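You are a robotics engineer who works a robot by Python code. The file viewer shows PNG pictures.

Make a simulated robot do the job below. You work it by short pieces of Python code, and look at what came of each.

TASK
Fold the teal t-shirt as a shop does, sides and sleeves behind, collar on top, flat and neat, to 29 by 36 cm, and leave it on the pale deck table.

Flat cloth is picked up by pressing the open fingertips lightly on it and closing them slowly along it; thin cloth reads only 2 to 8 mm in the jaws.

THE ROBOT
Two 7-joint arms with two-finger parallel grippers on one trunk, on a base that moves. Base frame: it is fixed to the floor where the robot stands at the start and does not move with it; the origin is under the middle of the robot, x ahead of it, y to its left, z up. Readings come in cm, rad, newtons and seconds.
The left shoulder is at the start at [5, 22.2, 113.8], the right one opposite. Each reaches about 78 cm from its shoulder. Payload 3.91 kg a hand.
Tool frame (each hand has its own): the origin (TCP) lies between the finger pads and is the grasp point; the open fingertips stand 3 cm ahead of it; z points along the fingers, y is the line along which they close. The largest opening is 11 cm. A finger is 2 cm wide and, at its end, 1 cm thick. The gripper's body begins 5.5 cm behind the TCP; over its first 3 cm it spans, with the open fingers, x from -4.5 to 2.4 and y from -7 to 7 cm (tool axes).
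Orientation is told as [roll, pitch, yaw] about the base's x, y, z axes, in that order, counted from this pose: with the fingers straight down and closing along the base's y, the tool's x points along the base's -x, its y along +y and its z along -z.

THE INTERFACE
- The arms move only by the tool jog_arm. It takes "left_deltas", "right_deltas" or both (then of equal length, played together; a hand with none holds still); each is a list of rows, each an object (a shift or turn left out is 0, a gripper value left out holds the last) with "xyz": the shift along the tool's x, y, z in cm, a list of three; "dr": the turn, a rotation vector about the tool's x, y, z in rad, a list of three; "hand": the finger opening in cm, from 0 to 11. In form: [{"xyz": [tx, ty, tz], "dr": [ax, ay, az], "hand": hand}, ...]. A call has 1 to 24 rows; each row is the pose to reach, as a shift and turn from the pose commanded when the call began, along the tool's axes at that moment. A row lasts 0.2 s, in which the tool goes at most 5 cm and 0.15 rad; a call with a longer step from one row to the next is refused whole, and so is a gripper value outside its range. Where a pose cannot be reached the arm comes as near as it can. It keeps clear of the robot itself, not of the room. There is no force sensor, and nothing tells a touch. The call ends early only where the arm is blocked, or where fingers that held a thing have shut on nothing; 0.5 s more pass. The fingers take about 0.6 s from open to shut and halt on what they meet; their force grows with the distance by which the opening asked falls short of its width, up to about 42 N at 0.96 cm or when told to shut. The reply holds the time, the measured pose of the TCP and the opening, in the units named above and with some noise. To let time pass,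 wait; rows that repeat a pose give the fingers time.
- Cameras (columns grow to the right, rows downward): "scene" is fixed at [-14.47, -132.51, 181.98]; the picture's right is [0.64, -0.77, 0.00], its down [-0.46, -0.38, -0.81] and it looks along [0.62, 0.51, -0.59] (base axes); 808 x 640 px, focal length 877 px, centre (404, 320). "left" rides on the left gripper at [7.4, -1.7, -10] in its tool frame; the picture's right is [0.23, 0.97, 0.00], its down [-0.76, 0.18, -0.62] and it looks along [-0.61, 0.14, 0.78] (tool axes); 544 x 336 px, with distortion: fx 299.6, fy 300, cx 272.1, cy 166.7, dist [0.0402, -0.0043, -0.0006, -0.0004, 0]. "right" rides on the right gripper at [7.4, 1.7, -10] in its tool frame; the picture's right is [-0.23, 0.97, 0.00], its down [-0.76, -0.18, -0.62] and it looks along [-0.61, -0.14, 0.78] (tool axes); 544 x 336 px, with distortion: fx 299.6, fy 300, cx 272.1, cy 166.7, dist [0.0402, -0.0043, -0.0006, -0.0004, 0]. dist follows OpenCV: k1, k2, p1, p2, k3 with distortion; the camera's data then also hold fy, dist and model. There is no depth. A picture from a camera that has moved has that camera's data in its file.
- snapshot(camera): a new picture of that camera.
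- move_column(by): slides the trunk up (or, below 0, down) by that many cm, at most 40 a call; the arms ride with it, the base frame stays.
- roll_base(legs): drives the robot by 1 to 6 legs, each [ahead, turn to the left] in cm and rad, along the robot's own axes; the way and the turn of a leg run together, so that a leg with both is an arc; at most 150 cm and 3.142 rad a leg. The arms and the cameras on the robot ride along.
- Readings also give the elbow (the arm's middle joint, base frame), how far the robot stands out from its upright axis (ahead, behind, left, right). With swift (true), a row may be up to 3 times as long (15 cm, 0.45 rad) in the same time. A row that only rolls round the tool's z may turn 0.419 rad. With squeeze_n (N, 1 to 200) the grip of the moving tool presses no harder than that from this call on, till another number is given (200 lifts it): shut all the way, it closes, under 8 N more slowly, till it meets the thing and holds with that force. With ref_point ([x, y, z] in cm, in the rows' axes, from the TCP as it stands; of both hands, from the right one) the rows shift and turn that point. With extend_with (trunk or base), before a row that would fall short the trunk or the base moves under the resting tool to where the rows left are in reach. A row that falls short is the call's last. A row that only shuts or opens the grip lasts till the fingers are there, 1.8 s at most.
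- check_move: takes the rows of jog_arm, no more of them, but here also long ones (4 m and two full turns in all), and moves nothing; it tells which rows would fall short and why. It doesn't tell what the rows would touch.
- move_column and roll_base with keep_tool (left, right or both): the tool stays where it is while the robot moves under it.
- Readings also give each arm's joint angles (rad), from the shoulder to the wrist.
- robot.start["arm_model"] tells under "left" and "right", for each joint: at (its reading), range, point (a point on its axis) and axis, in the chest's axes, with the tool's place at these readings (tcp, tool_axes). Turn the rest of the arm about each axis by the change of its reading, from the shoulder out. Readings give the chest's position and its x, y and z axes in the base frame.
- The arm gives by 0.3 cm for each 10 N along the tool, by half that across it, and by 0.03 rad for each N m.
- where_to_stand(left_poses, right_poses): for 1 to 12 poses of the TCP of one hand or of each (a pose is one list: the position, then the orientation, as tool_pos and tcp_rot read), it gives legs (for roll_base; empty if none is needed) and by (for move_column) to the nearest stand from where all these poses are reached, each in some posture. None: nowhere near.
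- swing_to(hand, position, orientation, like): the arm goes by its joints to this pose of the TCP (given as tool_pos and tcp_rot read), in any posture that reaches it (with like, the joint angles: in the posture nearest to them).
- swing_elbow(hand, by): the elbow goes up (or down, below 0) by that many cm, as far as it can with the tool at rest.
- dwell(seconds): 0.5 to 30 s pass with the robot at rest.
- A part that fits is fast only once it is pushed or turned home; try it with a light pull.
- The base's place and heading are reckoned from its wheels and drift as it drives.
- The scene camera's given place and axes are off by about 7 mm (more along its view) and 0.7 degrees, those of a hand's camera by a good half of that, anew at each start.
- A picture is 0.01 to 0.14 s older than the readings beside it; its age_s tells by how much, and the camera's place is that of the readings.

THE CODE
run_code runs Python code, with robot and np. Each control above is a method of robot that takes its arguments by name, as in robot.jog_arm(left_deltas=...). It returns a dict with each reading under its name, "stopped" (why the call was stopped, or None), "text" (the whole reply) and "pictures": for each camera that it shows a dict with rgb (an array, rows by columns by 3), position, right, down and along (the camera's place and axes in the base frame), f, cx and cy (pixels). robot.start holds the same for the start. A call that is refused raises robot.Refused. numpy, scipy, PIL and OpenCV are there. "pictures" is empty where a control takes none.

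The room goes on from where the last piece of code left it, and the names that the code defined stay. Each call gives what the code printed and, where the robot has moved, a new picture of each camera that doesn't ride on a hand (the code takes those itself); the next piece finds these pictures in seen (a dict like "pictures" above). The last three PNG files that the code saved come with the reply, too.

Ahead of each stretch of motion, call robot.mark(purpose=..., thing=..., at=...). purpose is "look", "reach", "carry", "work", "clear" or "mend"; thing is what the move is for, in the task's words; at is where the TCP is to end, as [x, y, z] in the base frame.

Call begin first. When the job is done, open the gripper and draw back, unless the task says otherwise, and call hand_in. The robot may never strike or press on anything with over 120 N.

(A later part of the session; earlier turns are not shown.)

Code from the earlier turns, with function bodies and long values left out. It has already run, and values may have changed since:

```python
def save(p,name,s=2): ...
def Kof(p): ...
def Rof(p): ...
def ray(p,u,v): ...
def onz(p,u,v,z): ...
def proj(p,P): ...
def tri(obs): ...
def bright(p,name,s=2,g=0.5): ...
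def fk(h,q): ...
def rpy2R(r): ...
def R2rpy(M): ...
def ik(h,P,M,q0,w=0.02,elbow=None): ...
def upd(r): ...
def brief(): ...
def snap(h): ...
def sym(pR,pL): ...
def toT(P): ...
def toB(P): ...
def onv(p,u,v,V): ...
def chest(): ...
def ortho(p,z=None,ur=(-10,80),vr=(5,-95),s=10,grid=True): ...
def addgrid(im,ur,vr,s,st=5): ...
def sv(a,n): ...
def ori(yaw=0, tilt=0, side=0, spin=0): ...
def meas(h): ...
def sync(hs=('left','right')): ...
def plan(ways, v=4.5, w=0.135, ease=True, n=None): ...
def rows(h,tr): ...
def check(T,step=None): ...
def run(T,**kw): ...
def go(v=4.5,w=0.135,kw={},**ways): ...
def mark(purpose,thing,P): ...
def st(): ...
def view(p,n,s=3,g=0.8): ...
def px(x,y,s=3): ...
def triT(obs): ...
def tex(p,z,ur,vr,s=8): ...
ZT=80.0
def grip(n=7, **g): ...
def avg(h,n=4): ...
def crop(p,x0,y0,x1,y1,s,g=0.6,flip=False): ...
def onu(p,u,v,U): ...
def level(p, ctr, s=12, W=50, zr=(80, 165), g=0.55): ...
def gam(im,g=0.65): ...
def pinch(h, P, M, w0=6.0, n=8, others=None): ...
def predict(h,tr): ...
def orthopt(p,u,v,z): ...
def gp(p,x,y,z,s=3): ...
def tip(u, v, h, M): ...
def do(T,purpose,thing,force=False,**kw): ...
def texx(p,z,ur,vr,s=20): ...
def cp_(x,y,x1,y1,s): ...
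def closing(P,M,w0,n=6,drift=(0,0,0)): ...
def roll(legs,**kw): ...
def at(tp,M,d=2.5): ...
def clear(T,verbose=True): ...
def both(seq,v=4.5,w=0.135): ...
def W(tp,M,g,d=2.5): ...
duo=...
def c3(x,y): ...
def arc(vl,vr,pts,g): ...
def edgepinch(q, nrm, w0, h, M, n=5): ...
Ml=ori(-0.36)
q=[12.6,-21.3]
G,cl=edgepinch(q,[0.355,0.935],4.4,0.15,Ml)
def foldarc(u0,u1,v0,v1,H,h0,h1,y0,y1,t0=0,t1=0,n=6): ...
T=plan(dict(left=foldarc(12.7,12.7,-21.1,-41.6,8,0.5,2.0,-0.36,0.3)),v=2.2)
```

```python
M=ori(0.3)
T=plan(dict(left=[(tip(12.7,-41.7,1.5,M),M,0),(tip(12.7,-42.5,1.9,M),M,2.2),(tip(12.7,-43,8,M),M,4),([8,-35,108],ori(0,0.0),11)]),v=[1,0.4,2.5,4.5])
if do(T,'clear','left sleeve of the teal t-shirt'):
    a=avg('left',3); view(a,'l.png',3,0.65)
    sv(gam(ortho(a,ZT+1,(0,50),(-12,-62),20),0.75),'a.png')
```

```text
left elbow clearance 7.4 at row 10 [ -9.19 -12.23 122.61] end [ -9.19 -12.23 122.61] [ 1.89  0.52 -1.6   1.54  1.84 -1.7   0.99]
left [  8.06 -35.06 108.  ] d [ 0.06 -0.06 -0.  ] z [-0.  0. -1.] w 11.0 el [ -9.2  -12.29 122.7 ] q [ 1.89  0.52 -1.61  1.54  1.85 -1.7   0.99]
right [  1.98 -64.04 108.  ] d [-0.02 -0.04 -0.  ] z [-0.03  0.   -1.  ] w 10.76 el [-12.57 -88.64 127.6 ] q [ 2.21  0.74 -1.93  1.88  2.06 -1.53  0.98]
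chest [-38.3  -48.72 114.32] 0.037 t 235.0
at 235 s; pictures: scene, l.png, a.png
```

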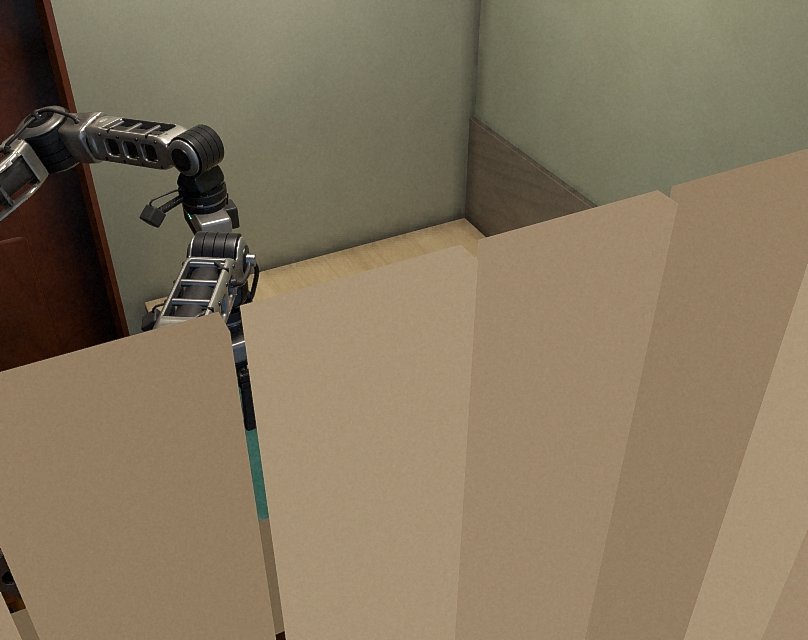

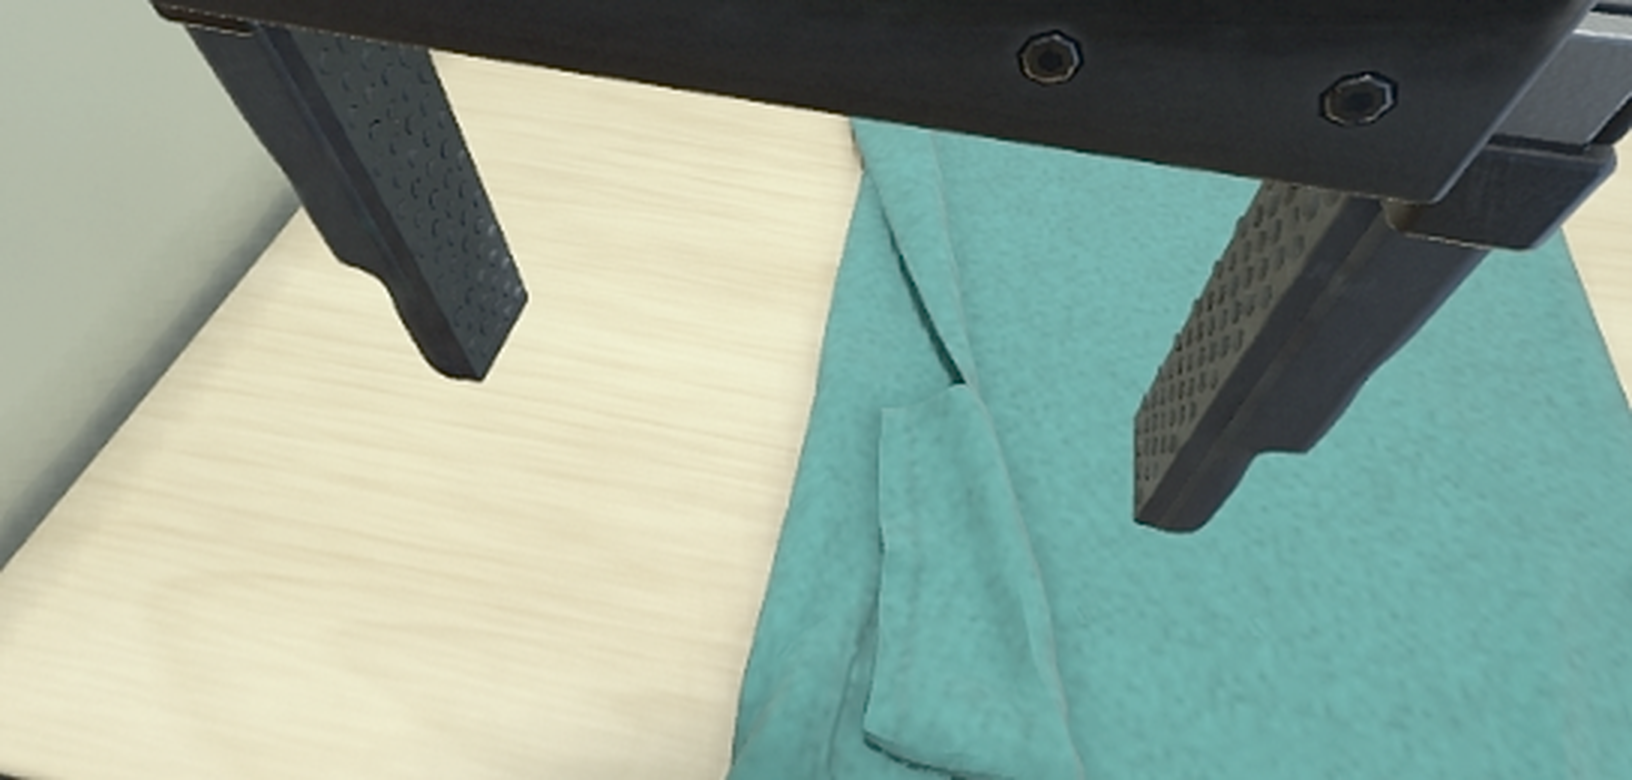

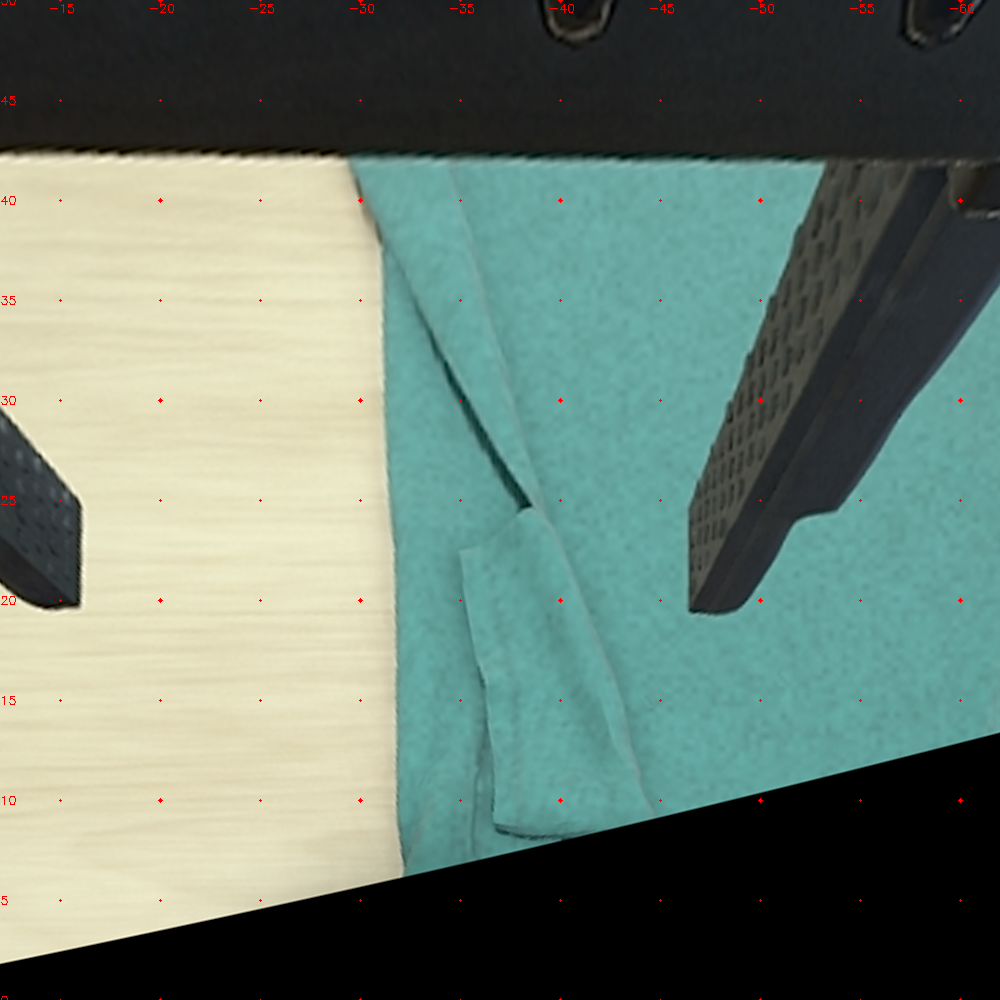

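```python
Mr=ori(0.18,0.15); q=[14.7,-71.3]
G,cl=edgepinch(q,[-0.18,0.98],3.6,0.55,Mr,4)
T=plan(dict(right=[(G+[-2,0,9],Mr,5),(G+[-0.5,0,3.5],Mr,3.6)]),v=[4,2.5])
if do(T,'reach','right sleeve of the teal t-shirt'):
    a=avg('right',2); view(a,'r.png',2,0.55); sv(gam(ortho(a,ZT+1.0,(5,27),(-60,-80),30),0.65),'a.png')
```

```text
right elbow clearance 6.7 at row 8 [ -8.54 -88.22 117.68] end [ -8.54 -88.22 117.68] [ 1.76  0.72 -2.13  1.59  1.61 -1.02  0.7 ]
left [  8.07 -35.07 107.93] d [ 0.07 -0.07 -0.07] z [-0.  0. -1.] w 11.0 el [ -9.16 -12.38 122.8 ] q [ 1.89  0.52 -1.61  1.53  1.85 -1.7   0.99]
right [ 13.38 -69.6   87.14] d [-0.05  0.01 -0.01] z [ 0.14  0.03 -0.99] w 3.56 el [ -8.54 -88.33 117.5 ] q [ 1.75  0.72 -2.12  1.59  1.61 -1.03  0.7 ]
chest [-38.31 -48.72 114.38] 0.037 t 237.2
at 237 s; pictures: scene, r.png, a.png
```

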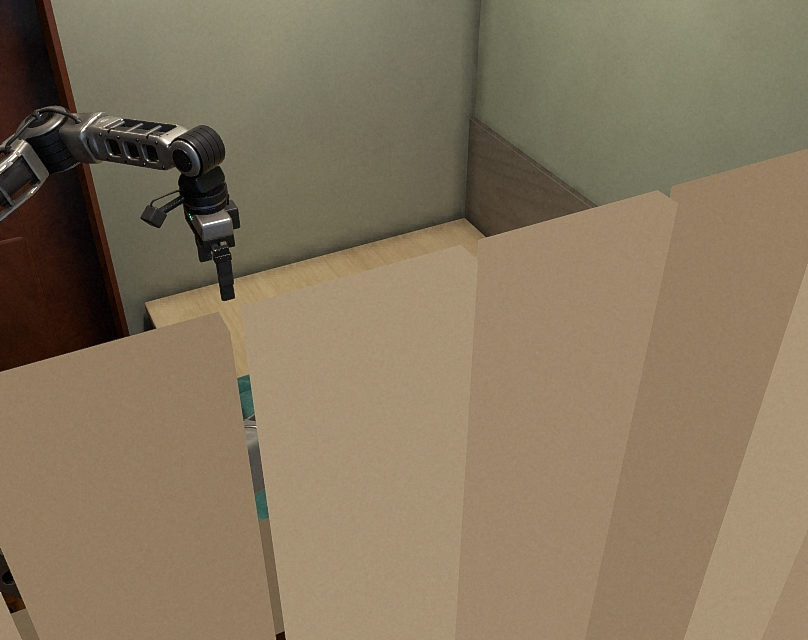

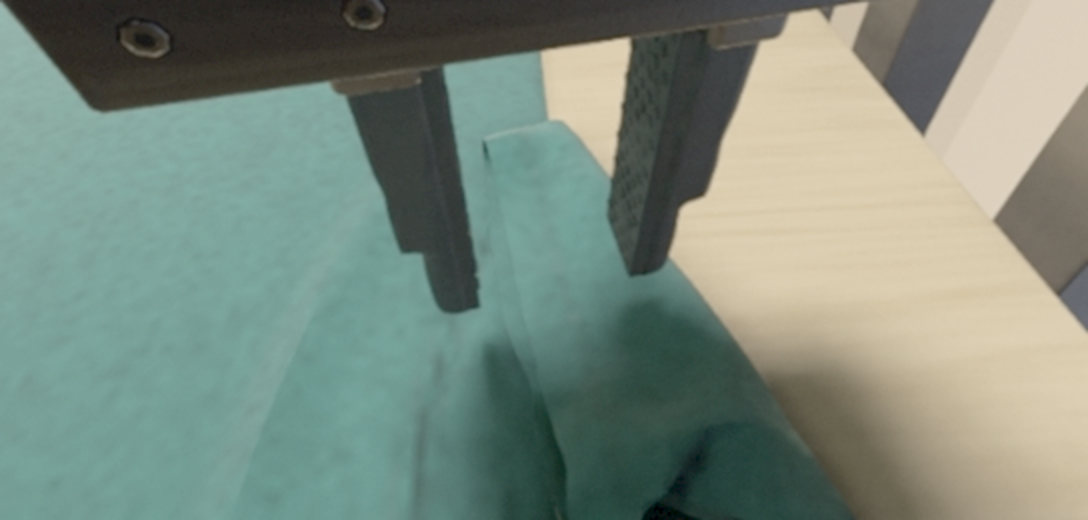

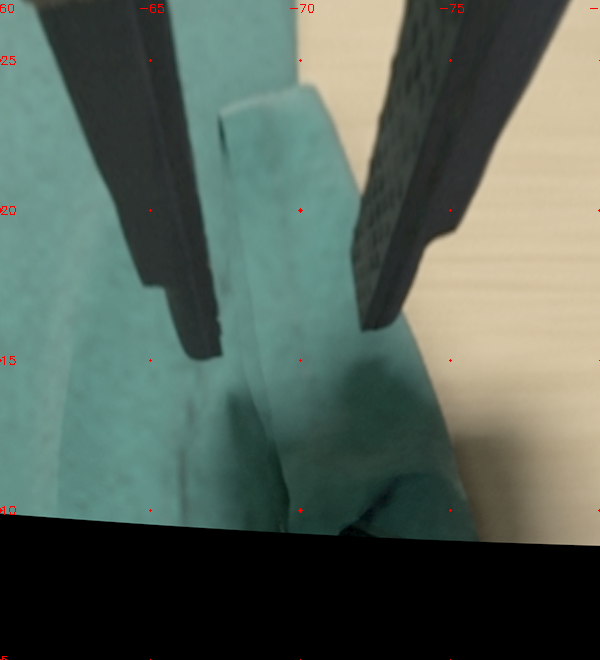

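```python
G,cl=edgepinch([14.7,-71.4],[-0.18,0.98],3.9,0.5,Mr,4)
T=plan(dict(right=[(G,Mr,3.9)]),v=1.2); T['right']+=cl
if do(T,'reach','right sleeve of the teal t-shirt'):
    view(snap('right'),'r0.png',2,0.55)
    M1=ori(0.05,0.15)
    T=plan(dict(left=[([14,-24,110],ori(-0.75,0.05),11)],right=[(tip(15,-69,5,M1),M1,0)]),v=2.5)
    do(T,'work','right sleeve of the teal t-shirt')
    view(snap('right'),'r.png',2,0.55); view(snap('left'),'l.png',2,0.6)
```

```text
right elbow clearance 4.7 at row 8 [ -8.33 -88.18 115.67] end [ -8.33 -88.19 115.68] [ 1.67  0.72 -2.13  1.5   1.59 -0.96  0.64]
left [  8.08 -35.07 107.93] d [ 0.08 -0.07 -0.07] z [-0.  0. -1.] w 11.0 el [ -9.16 -12.38 122.7 ] q [ 1.89  0.52 -1.61  1.53  1.85 -1.7   0.99]
right [ 14.21 -71.34  83.62] d [-0.02 -0.01 -0.03] z [ 0.15  0.03 -0.99] w 0.32 el [ -8.3  -88.12 115.8 ] q [ 1.68  0.72 -2.14  1.5   1.6  -0.96  0.64]
chest [-38.3  -48.71 114.36] 0.037 t 239.6
left elbow clearance 5.3 at row 7 [-10.82  -9.24 121.77] end [-10.82  -9.24 121.77] [ 1.87  0.64 -1.58  1.26  1.76 -1.76 -0.15]
right elbow clearance 5.0 at row 0 [ -8.26 -88.07 115.97] end [ -7.87 -87.17 118.08] [ 1.77  0.68 -2.12  1.54  1.63 -1.05  0.82]
left [ 14.07 -23.97 109.97] d [ 0.07  0.03 -0.03] z [ 0.04 -0.03 -1.  ] w 11.0 el [-10.76  -9.37 121.6 ] q [ 1.86  0.64 -1.56  1.25  1.75 -1.77 -0.15]
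right [ 14.55 -68.98  88.12] d [-0.01  0.04  0.02] z [ 0.15  0.   -0.99] w 0.32 el [ -7.87 -87.15 117.9 ] q [ 1.76  0.68 -2.1   1.54  1.62 -1.07  0.82]
chest [-38.3  -48.71 114.32] 0.037 t 241.6
at 242 s; pictures: scene, r0.png, r.png, l.png
```

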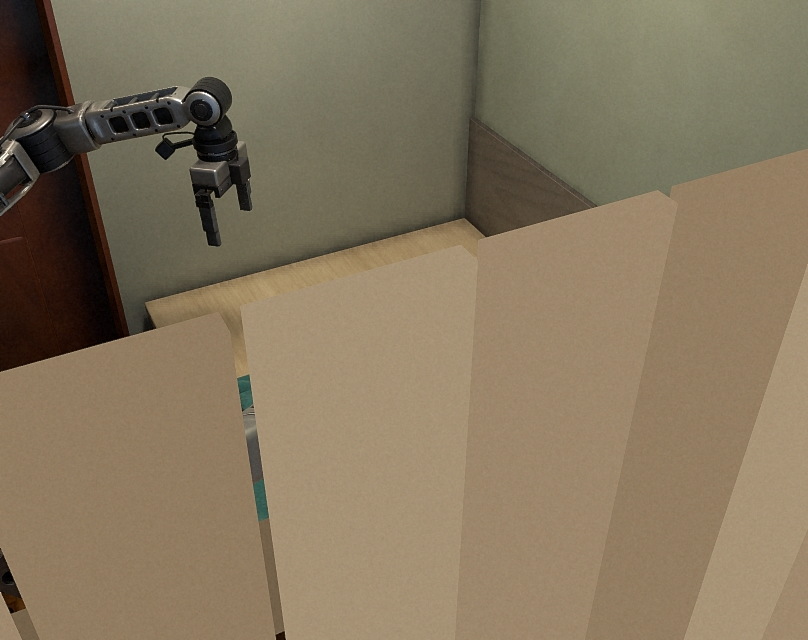

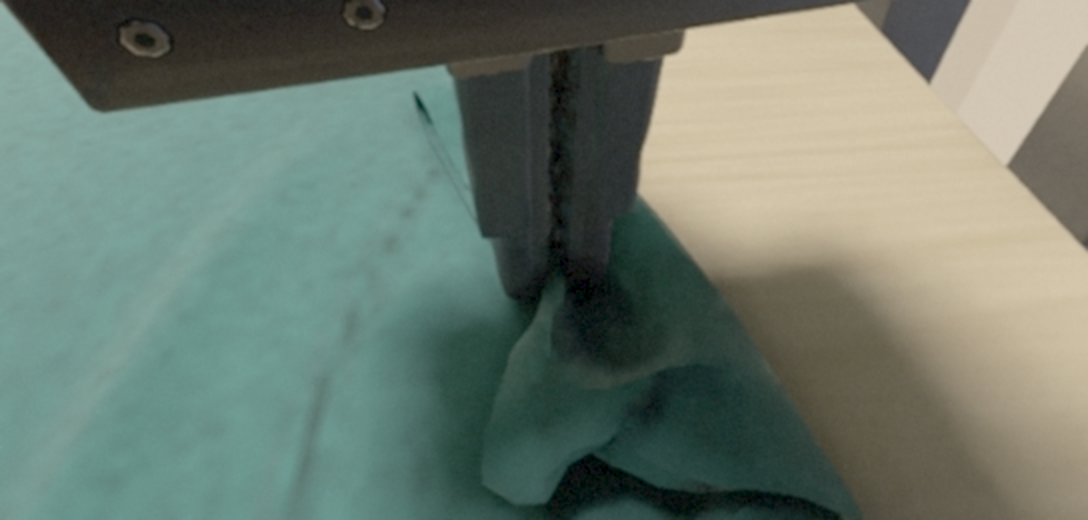

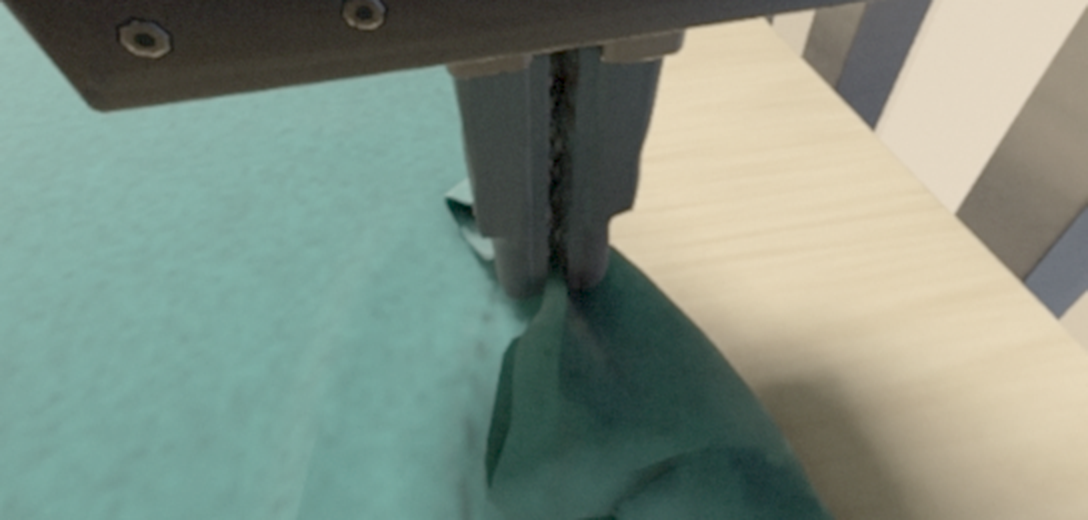

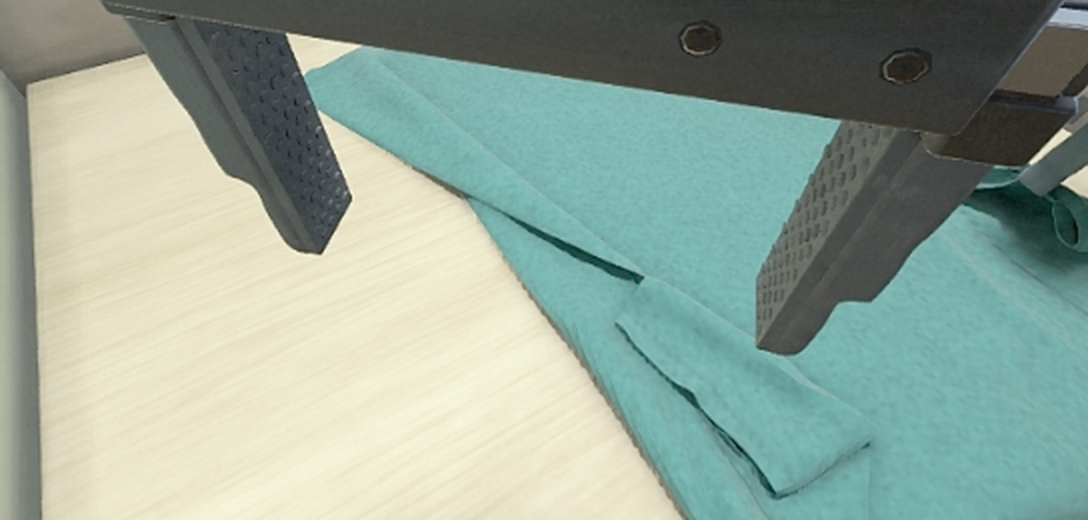

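```python
def P_(u,v,h,yaw,t,g=0): M=ori(yaw,t); return (tip(u,v,h,M),M,g)
T=plan(dict(right=[P_(15.6,-63,10,-0.1,0.15),P_(16,-55,9.5,-0.25,0.17),P_(16.3,-49.5,6,-0.38,0.2),P_(16.3,-47,2.4,-0.42,0.2)]),v=2.2)
if do(T,'work','right side and sleeve of the teal t-shirt'):
    a=snap('left'); b=snap('right'); view(a,'l.png',2,0.55); view(b,'r.png',2,0.6)
    sv(gam(np.concatenate([ortho(a,ZT+1,(0,42),(-35,-75),19),ortho(b,ZT+1,(0,42),(-35,-75),19)],1),0.7),'a.png')
```

```text
right elbow clearance 7.3 at row 0 [ -7.75 -86.94 118.29] end [ -2.86 -67.29 114.91] [ 1.62 -0.02 -2.07  1.06  1.66 -1.15  1.55]
left [ 14.07 -24.   109.96] d [ 0.07 -0.   -0.04] z [ 0.04 -0.03 -1.  ] w 11.0 el [-10.76  -9.37 121.6 ] q [ 1.87  0.64 -1.56  1.25  1.75 -1.77 -0.15]
right [ 15.76 -46.76  85.56] d [-0.   -0.    0.04] z [ 0.18 -0.08 -0.98] w 0.32 el [ -2.91 -67.27 115.  ] q [ 1.63 -0.02 -2.08  1.06  1.67 -1.15  1.54]
chest [-38.3  -48.71 114.28] 0.037 t 245.4
at 245 s; pictures: scene, l.png, r.png, a.png
```

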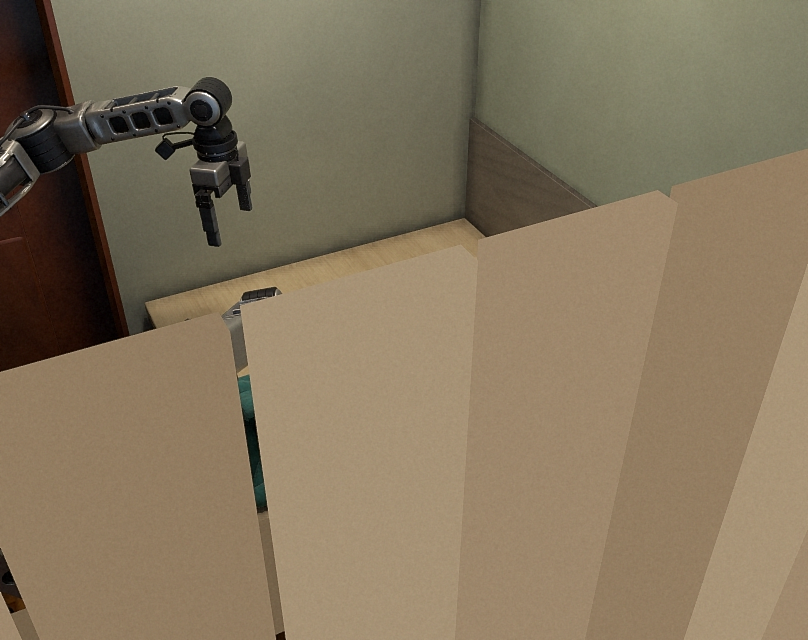

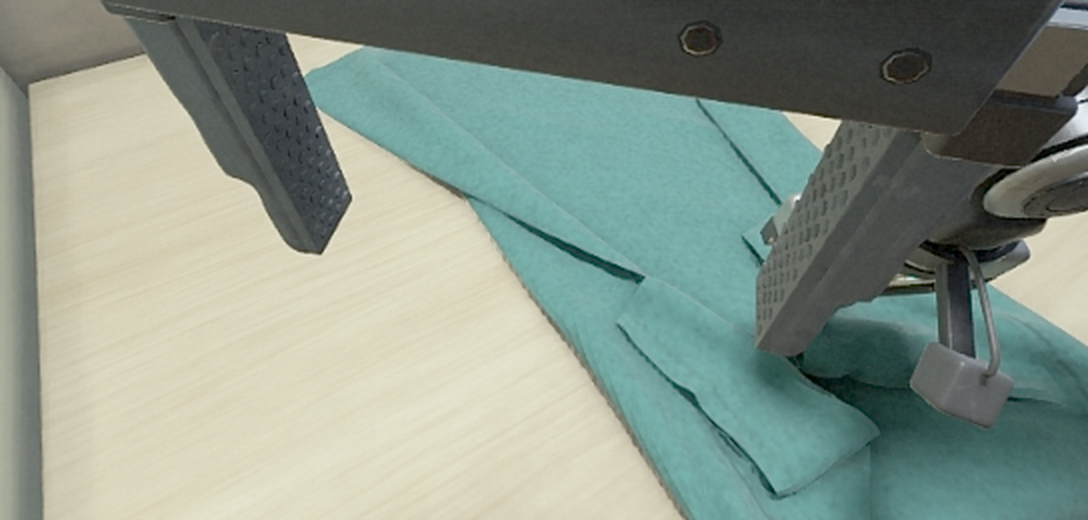

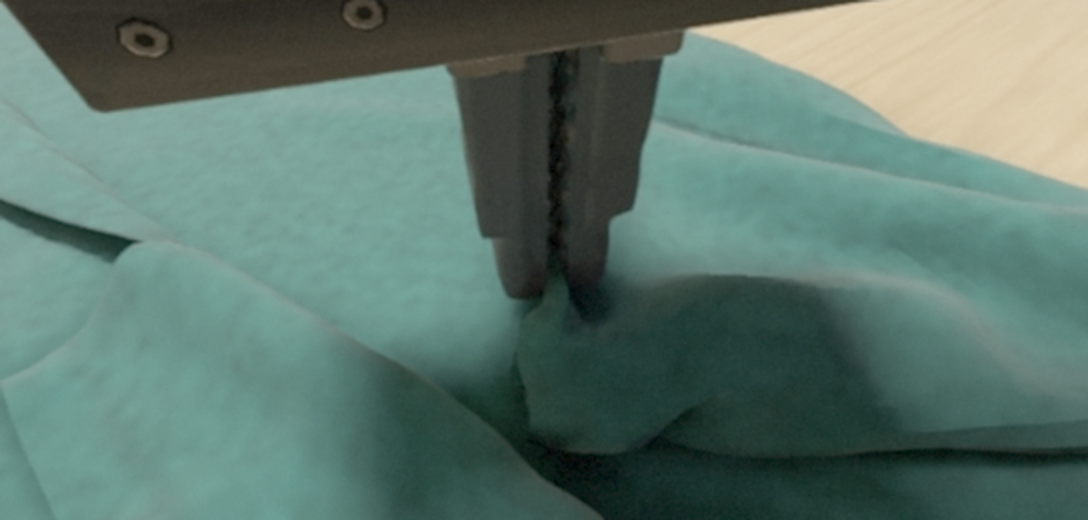

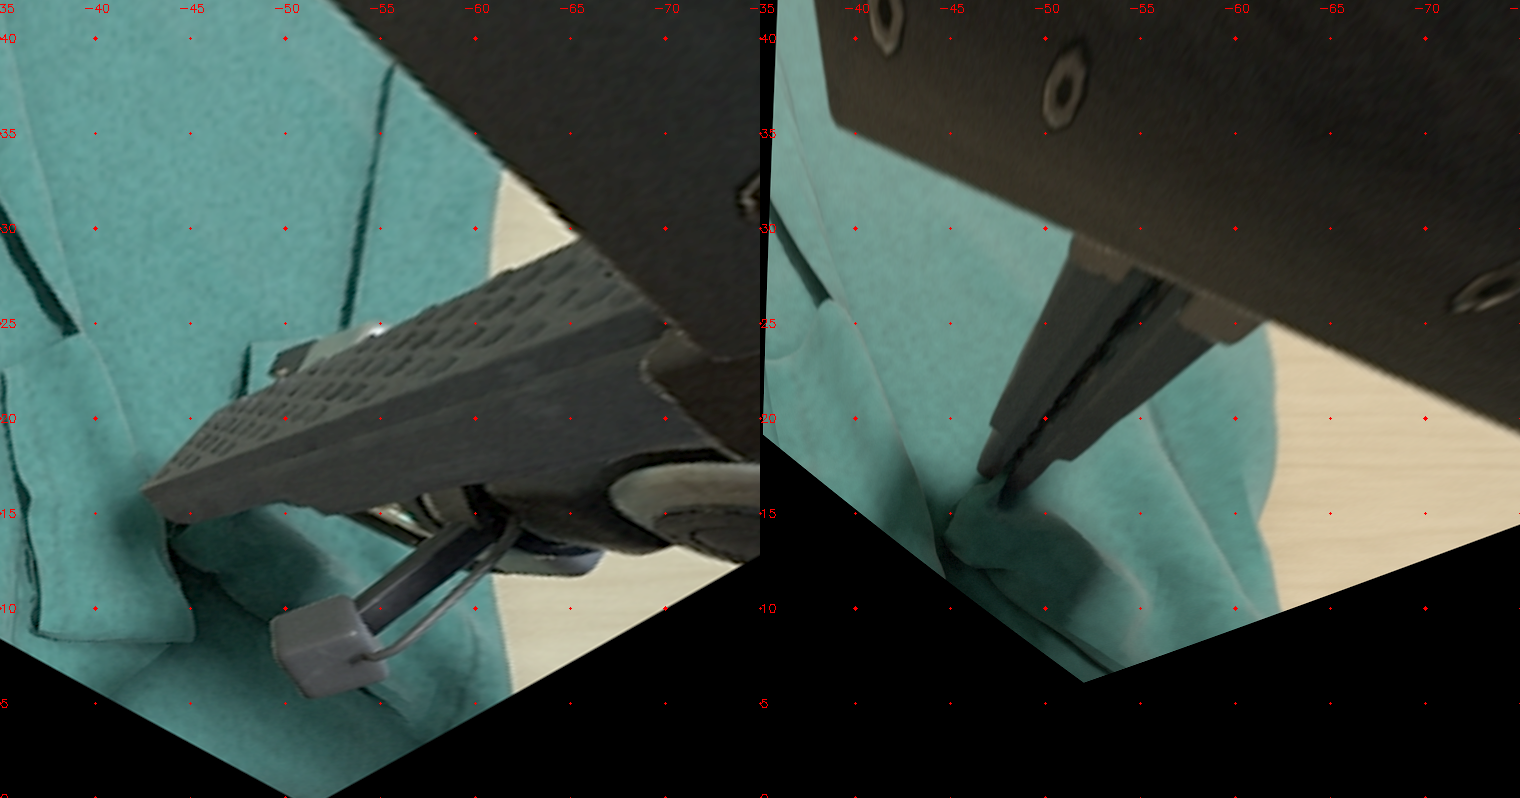

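```python
T=plan(dict(right=[P_(16.2,-45.6,3.0,-0.45,0.2),P_(16.2,-45.0,2.0,-0.45,0.2),P_(16.3,-44.4,2.3,-0.45,0.2,2.2),P_(16,-44.5,8,-0.4,0.15,4),([3,-55,106],ori(0,-0.05),11)]),v=[1,1,0.35,2.5,4.5])
if do(T,'work','right sleeve of the teal t-shirt'):
    a=avg('left',2); b=avg('right',3); view(b,'r.png',3,0.65)
    sv(gam(np.concatenate([ortho(a,ZT+1,(-4,66),(-15,-75),13),ortho(b,ZT+1,(-4,38),(-26,-68),13*70/42)[:910]],1),0.7),'a.png')
```

```text
right elbow clearance 15.4 at row 13 [ -6.36 -79.94 125.36] end [ -7.24 -81.6  125.88] [ 2.02  0.47 -1.79  1.73  2.01 -1.53  1.23]
left [ 14.07 -23.99 109.94] d [ 0.07  0.01 -0.06] z [ 0.04 -0.03 -1.  ] w 11.0 el [-10.76  -9.37 121.6 ] q [ 1.87  0.64 -1.56  1.25  1.75 -1.77 -0.15]
right [  3.03 -55.05 106.02] d [ 0.03 -0.05  0.02] z [-0.05  0.   -1.  ] w 11.0 el [ -7.42 -81.66 126.2 ] q [ 2.04  0.47 -1.8   1.73  2.03 -1.51  1.23]
chest [-38.29 -48.71 114.28] 0.037 t 249.0
at 249 s; pictures: scene, r.png, a.png
```

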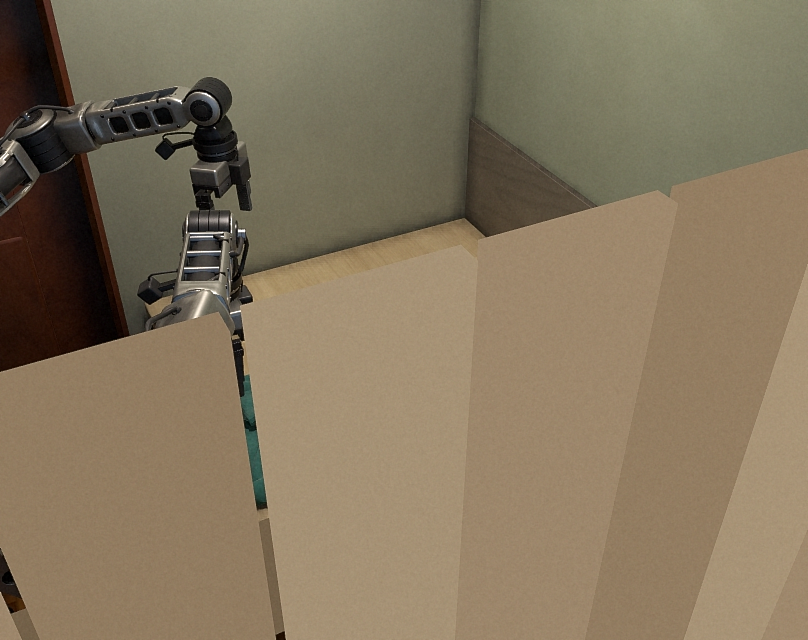

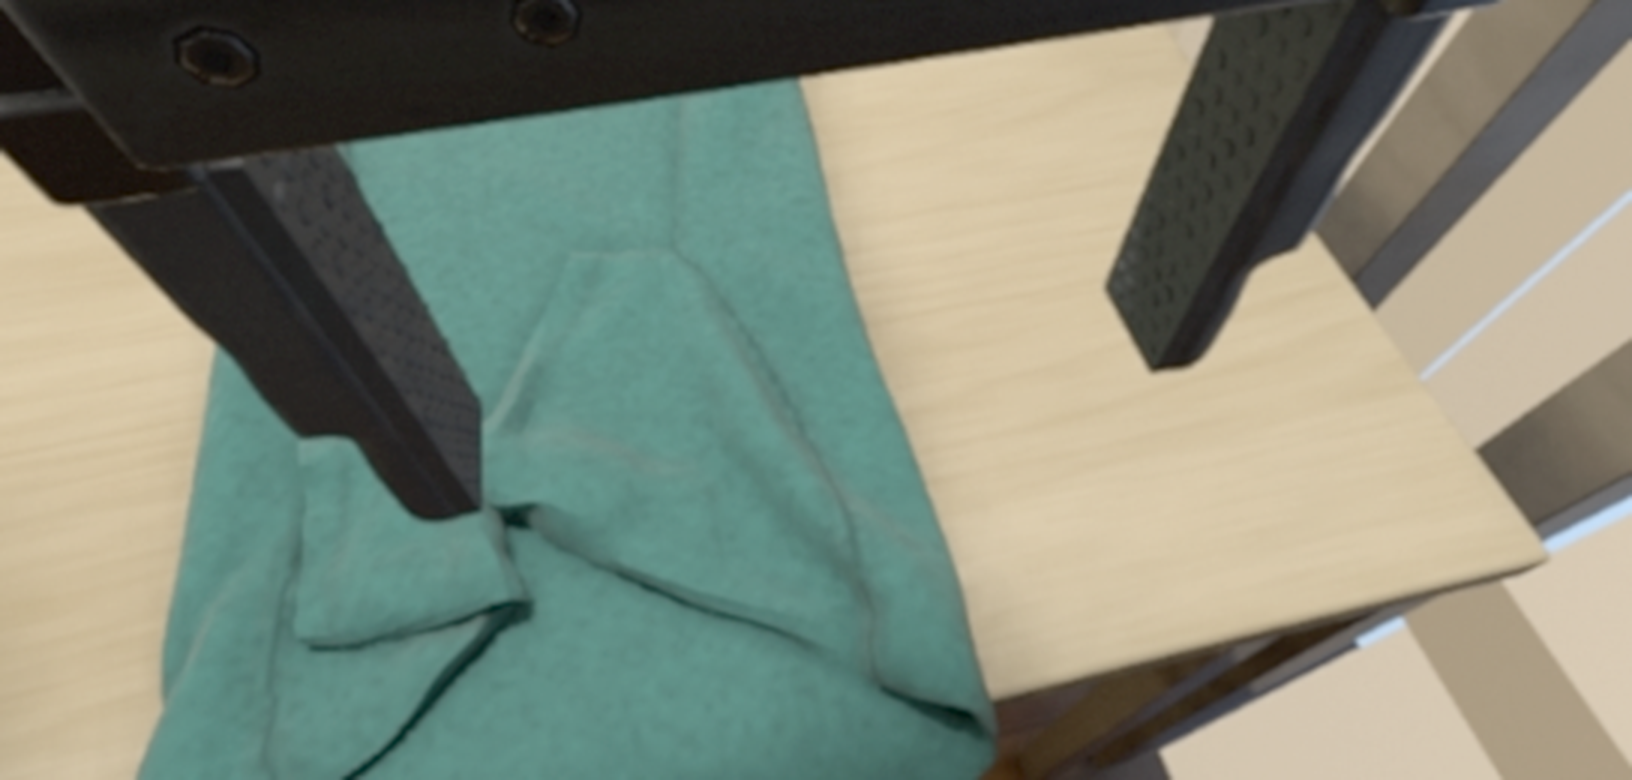

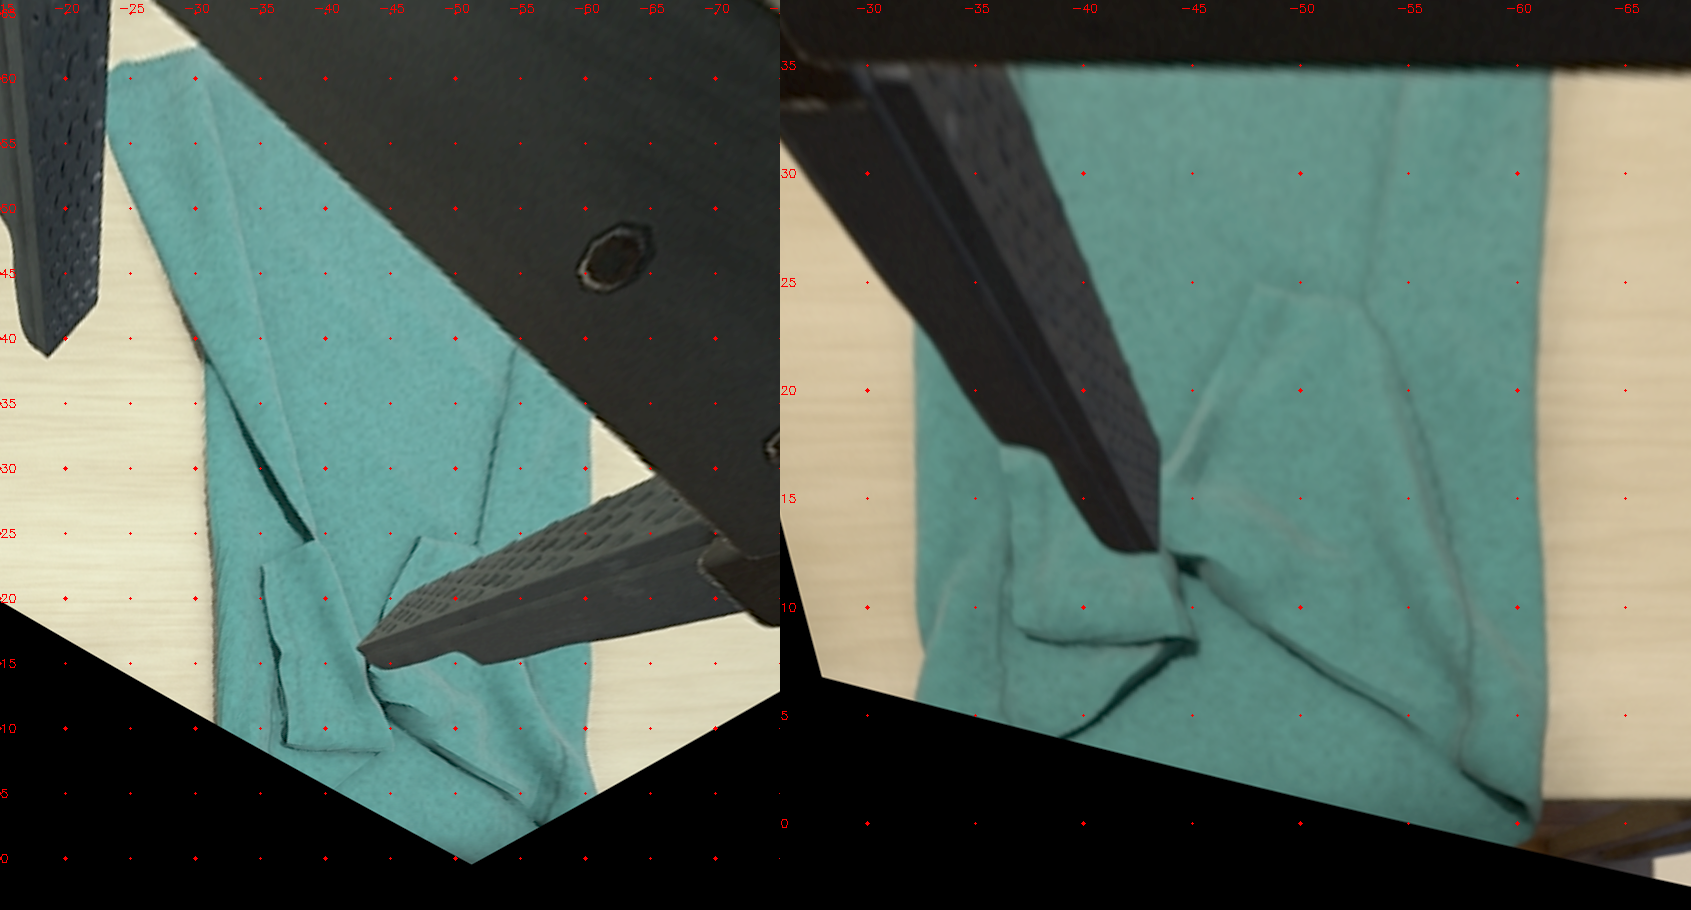

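```python
T=both([(([18,-28,106],ori(0,0.2),8),([18,-63,106],ori(0,0.2),8))],v=4)
if do(T,'reach','sides of the teal t-shirt at the hem'):
    mark('reach','sides of the teal t-shirt at the hem',[40,-62,106]); roll([[22.5,0]])
    a=avg('left',3); b=avg('right',3); pRl,pRr=a,b
    sv(gam(np.concatenate([ortho(a,ZT+1,(36,72),(-15,-52),20),ortho(b,ZT+1,(36,72),(-42,-79),20)],1),0.7),'a.png')
```

```text
left elbow clearance 5.3 at row 0 [-10.69  -9.34 121.49] end [ -9.03 -11.42 120.44] [ 1.81  0.55 -1.62  1.27  1.62 -1.55  0.68]
right elbow clearance 13.7 at row 7 [ -6.99 -82.58 124.28] end [ -6.99 -82.58 124.28] [ 1.97  0.51 -1.88  1.34  1.79 -1.42  0.82]
left [ 18.1  -28.04 105.9 ] d [ 0.1  -0.04 -0.1 ] z [ 0.2  -0.   -0.98] w 8.15 el [ -9.04 -11.44 120.5 ] q [ 1.81  0.55 -1.63  1.27  1.62 -1.54  0.68]
right [ 17.99 -63.05 106.  ] d [-0.01 -0.05 -0.  ] z [ 0.2  -0.   -0.98] w 7.9 el [ -6.95 -82.67 124.1 ] q [ 1.96  0.51 -1.86  1.34  1.77 -1.43  0.82]
chest [-38.31 -48.72 114.32] 0.037 t 251.3
left [ 40.78 -27.3  105.9 ] d [0. 0. 0.] z [ 0.2  -0.   -0.98] w 8.15 el [ 13.68 -10.59 120.6 ] q [ 1.81  0.55 -1.63  1.27  1.62 -1.54  0.68]
right [ 40.57 -62.3  105.99] d [0. 0. 0.] z [ 0.2  -0.   -0.98] w 7.9 el [ 15.58 -81.89 124.1 ] q [ 1.96  0.51 -1.86  1.34  1.77 -1.43  0.82]
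chest [-15.67 -47.84 114.32] 0.036 t 253.3
at 253 s; pictures: scene, a.png
```

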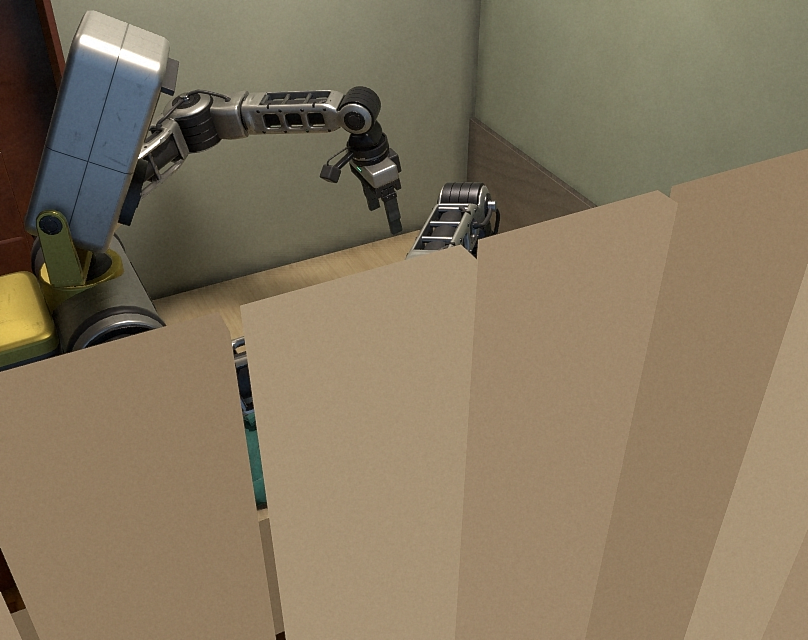

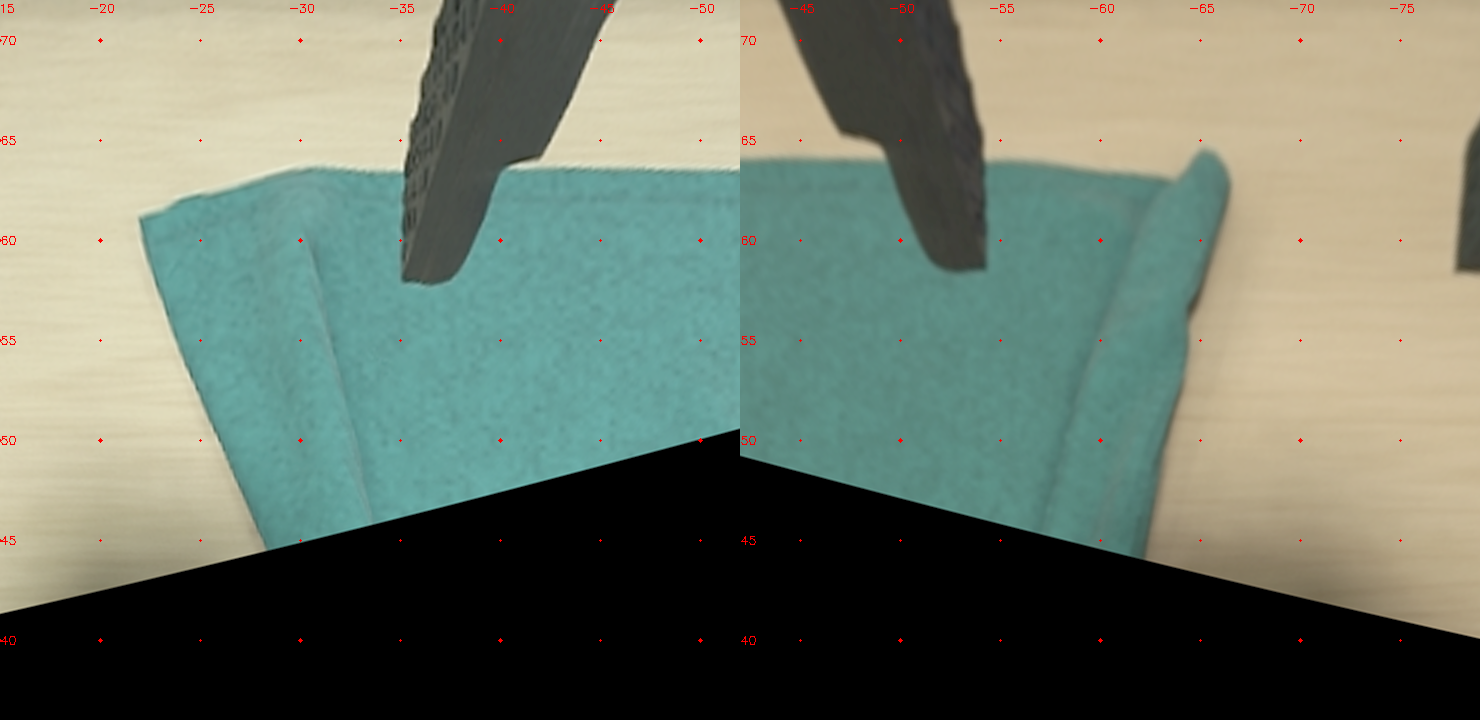

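```python
mark('reach','sides of the teal t-shirt at the hem',[40,-62,100])
upd(robot.move_column(by=-6)); sync()
Ml,Mr=ori(0.28,0.62),ori(-0.25,0.6)
Gl,cll=edgepinch([56.2,-26.4],[-0.28,0.96],3.9,0.15,Ml,4)
Gr,clr=edgepinch([55.0,-62.6],[0.25,0.97],3.9,0.55,Mr,4)
T=both([((Gl+[-2,0,4.5],Ml,3.9),(Gr+[-2,0,4.5],Mr,3.9))],v=3.5)
if do(T,'reach','sides of the teal t-shirt at the hem'):
    a=avg('left',2); b=avg('right',2); duo(a,b,'b.png',2,0.55,(40,504))
    sv(gam(np.concatenate([ortho(a,ZT+0.6,(48,68),(-16,-38),30),ortho(b,ZT+1.2,(48,68),(-50,-72),30)],1),0.7),'a.png')
```

```text
left elbow clearance 5.2 at row 0 [ 13.84 -10.7  114.15] end [ 16.33 -14.55 107.95] [ 1.57  0.41 -1.78  1.01  1.15 -1.02  1.04]
right elbow clearance 6.5 at row 3 [ 17.91 -78.59 114.8 ] end [ 19.41 -74.65 111.34] [ 1.7   0.26 -2.03  1.03  1.33 -1.    1.23]
left [ 51.89 -24.92  87.59] d [-0.09  0.09 -0.02] z [ 0.56  0.16 -0.82] w 3.85 el [ 16.32 -14.44 107.9 ] q [ 1.57  0.41 -1.77  1.02  1.14 -1.02  1.03]
right [ 51.73 -60.33  87.95] d [-0.12 -0.04 -0.08] z [ 0.55 -0.14 -0.83] w 3.91 el [ 19.39 -74.86 111.3 ] q [ 1.7   0.26 -2.03  1.03  1.32 -1.    1.23]
chest [-15.64 -47.84 108.49] 0.036 t 257.2
at 257 s; pictures: scene, b.png, a.png
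```

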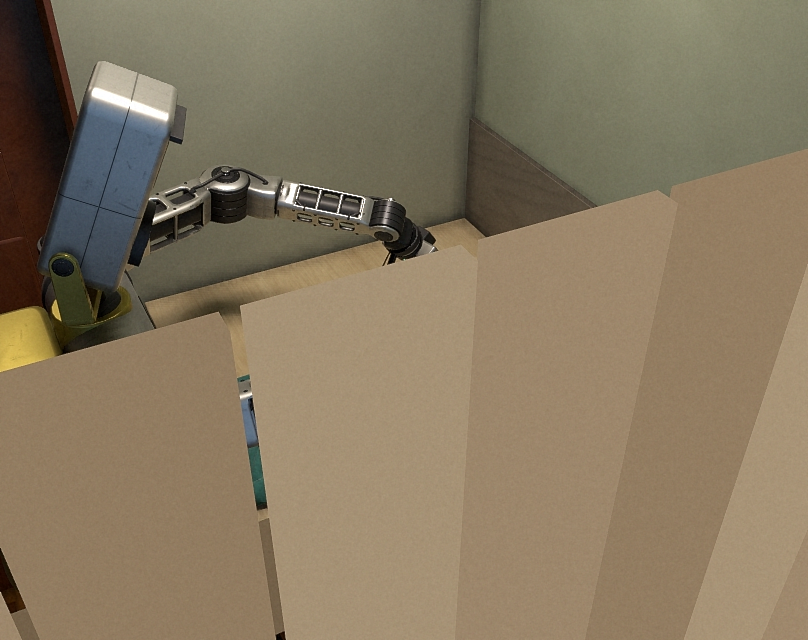

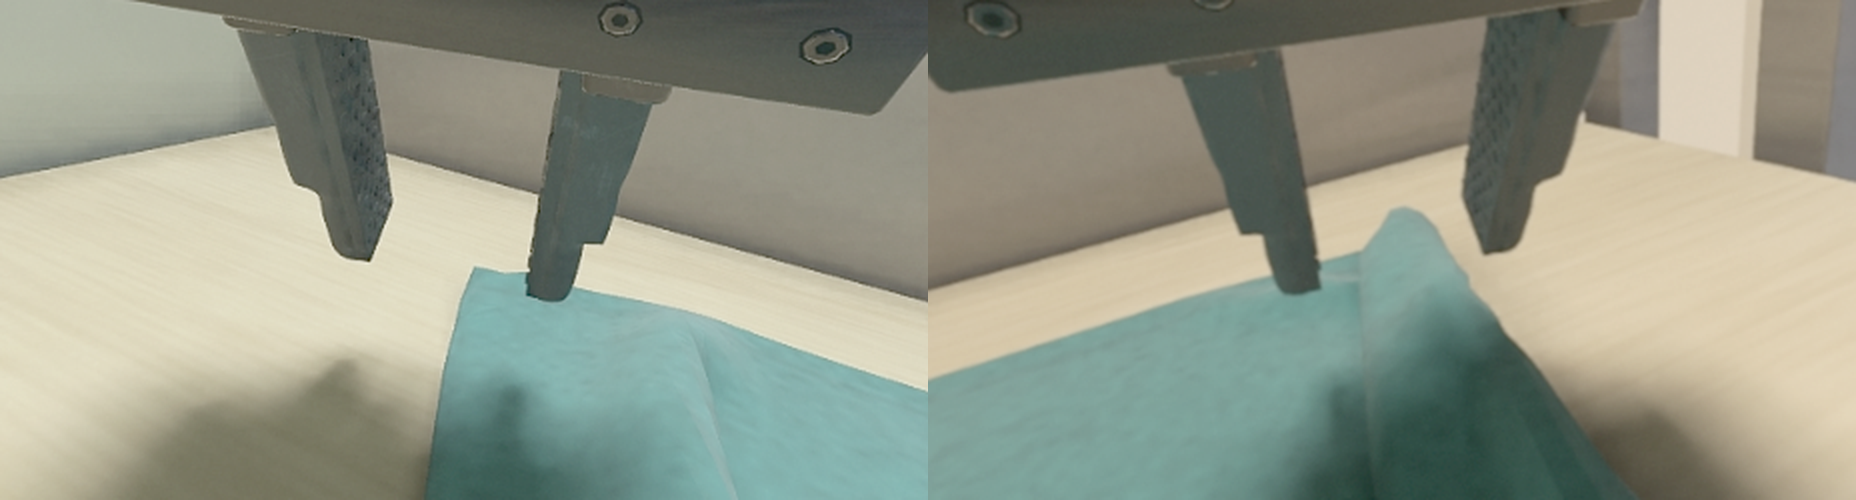

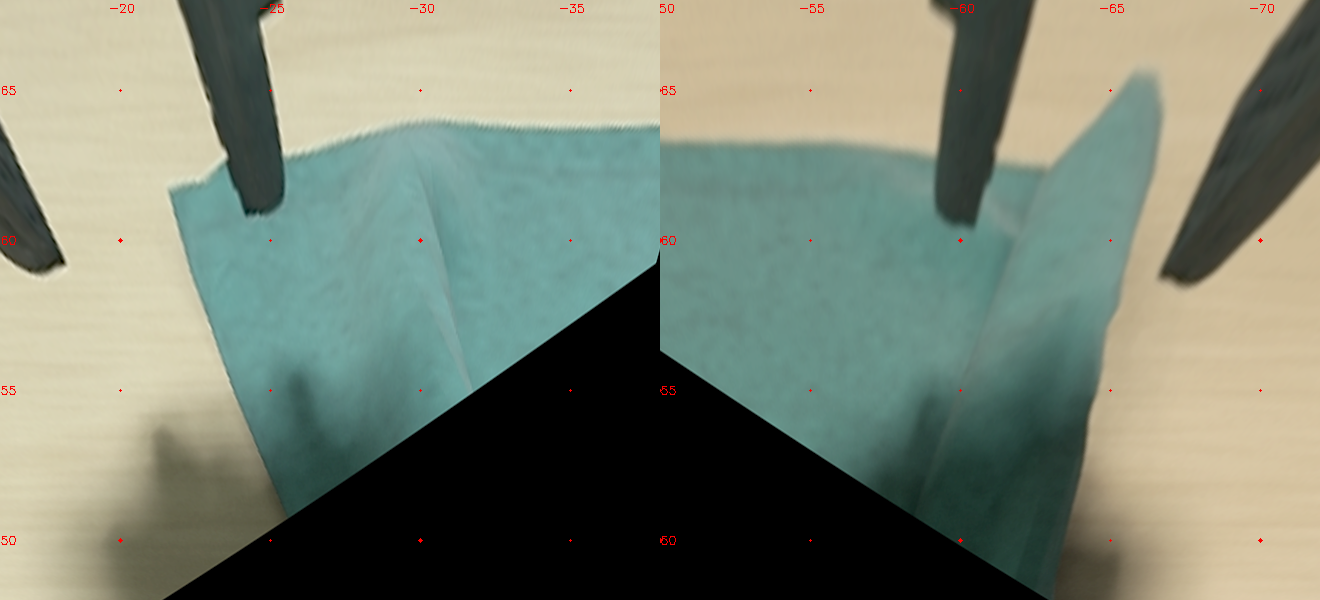

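```python
import inspect
st()
print(Gl,Gr)
a=snap('left');b=snap('right')
duo(a,b,'d.png')
```

```text
left [ 51.89 -24.92  87.59] d [-0.09  0.09 -0.02] z [ 0.56  0.16 -0.82] w 3.85 el [ 16.32 -14.44 107.9 ] q [ 1.57  0.41 -1.77  1.02  1.14 -1.02  1.03]
right [ 51.73 -60.33  87.95] d [-0.12 -0.04 -0.08] z [ 0.55 -0.14 -0.83] w 3.91 el [ 19.39 -74.86 111.3 ] q [ 1.7   0.26 -2.03  1.03  1.32 -1.    1.23]
chest [-15.64 -47.84 108.49] 0.036 t 257.2
[ 53.98 -25.01  83.11] [ 53.85 -60.29  83.53]
at 257 s; pictures: d.png
```

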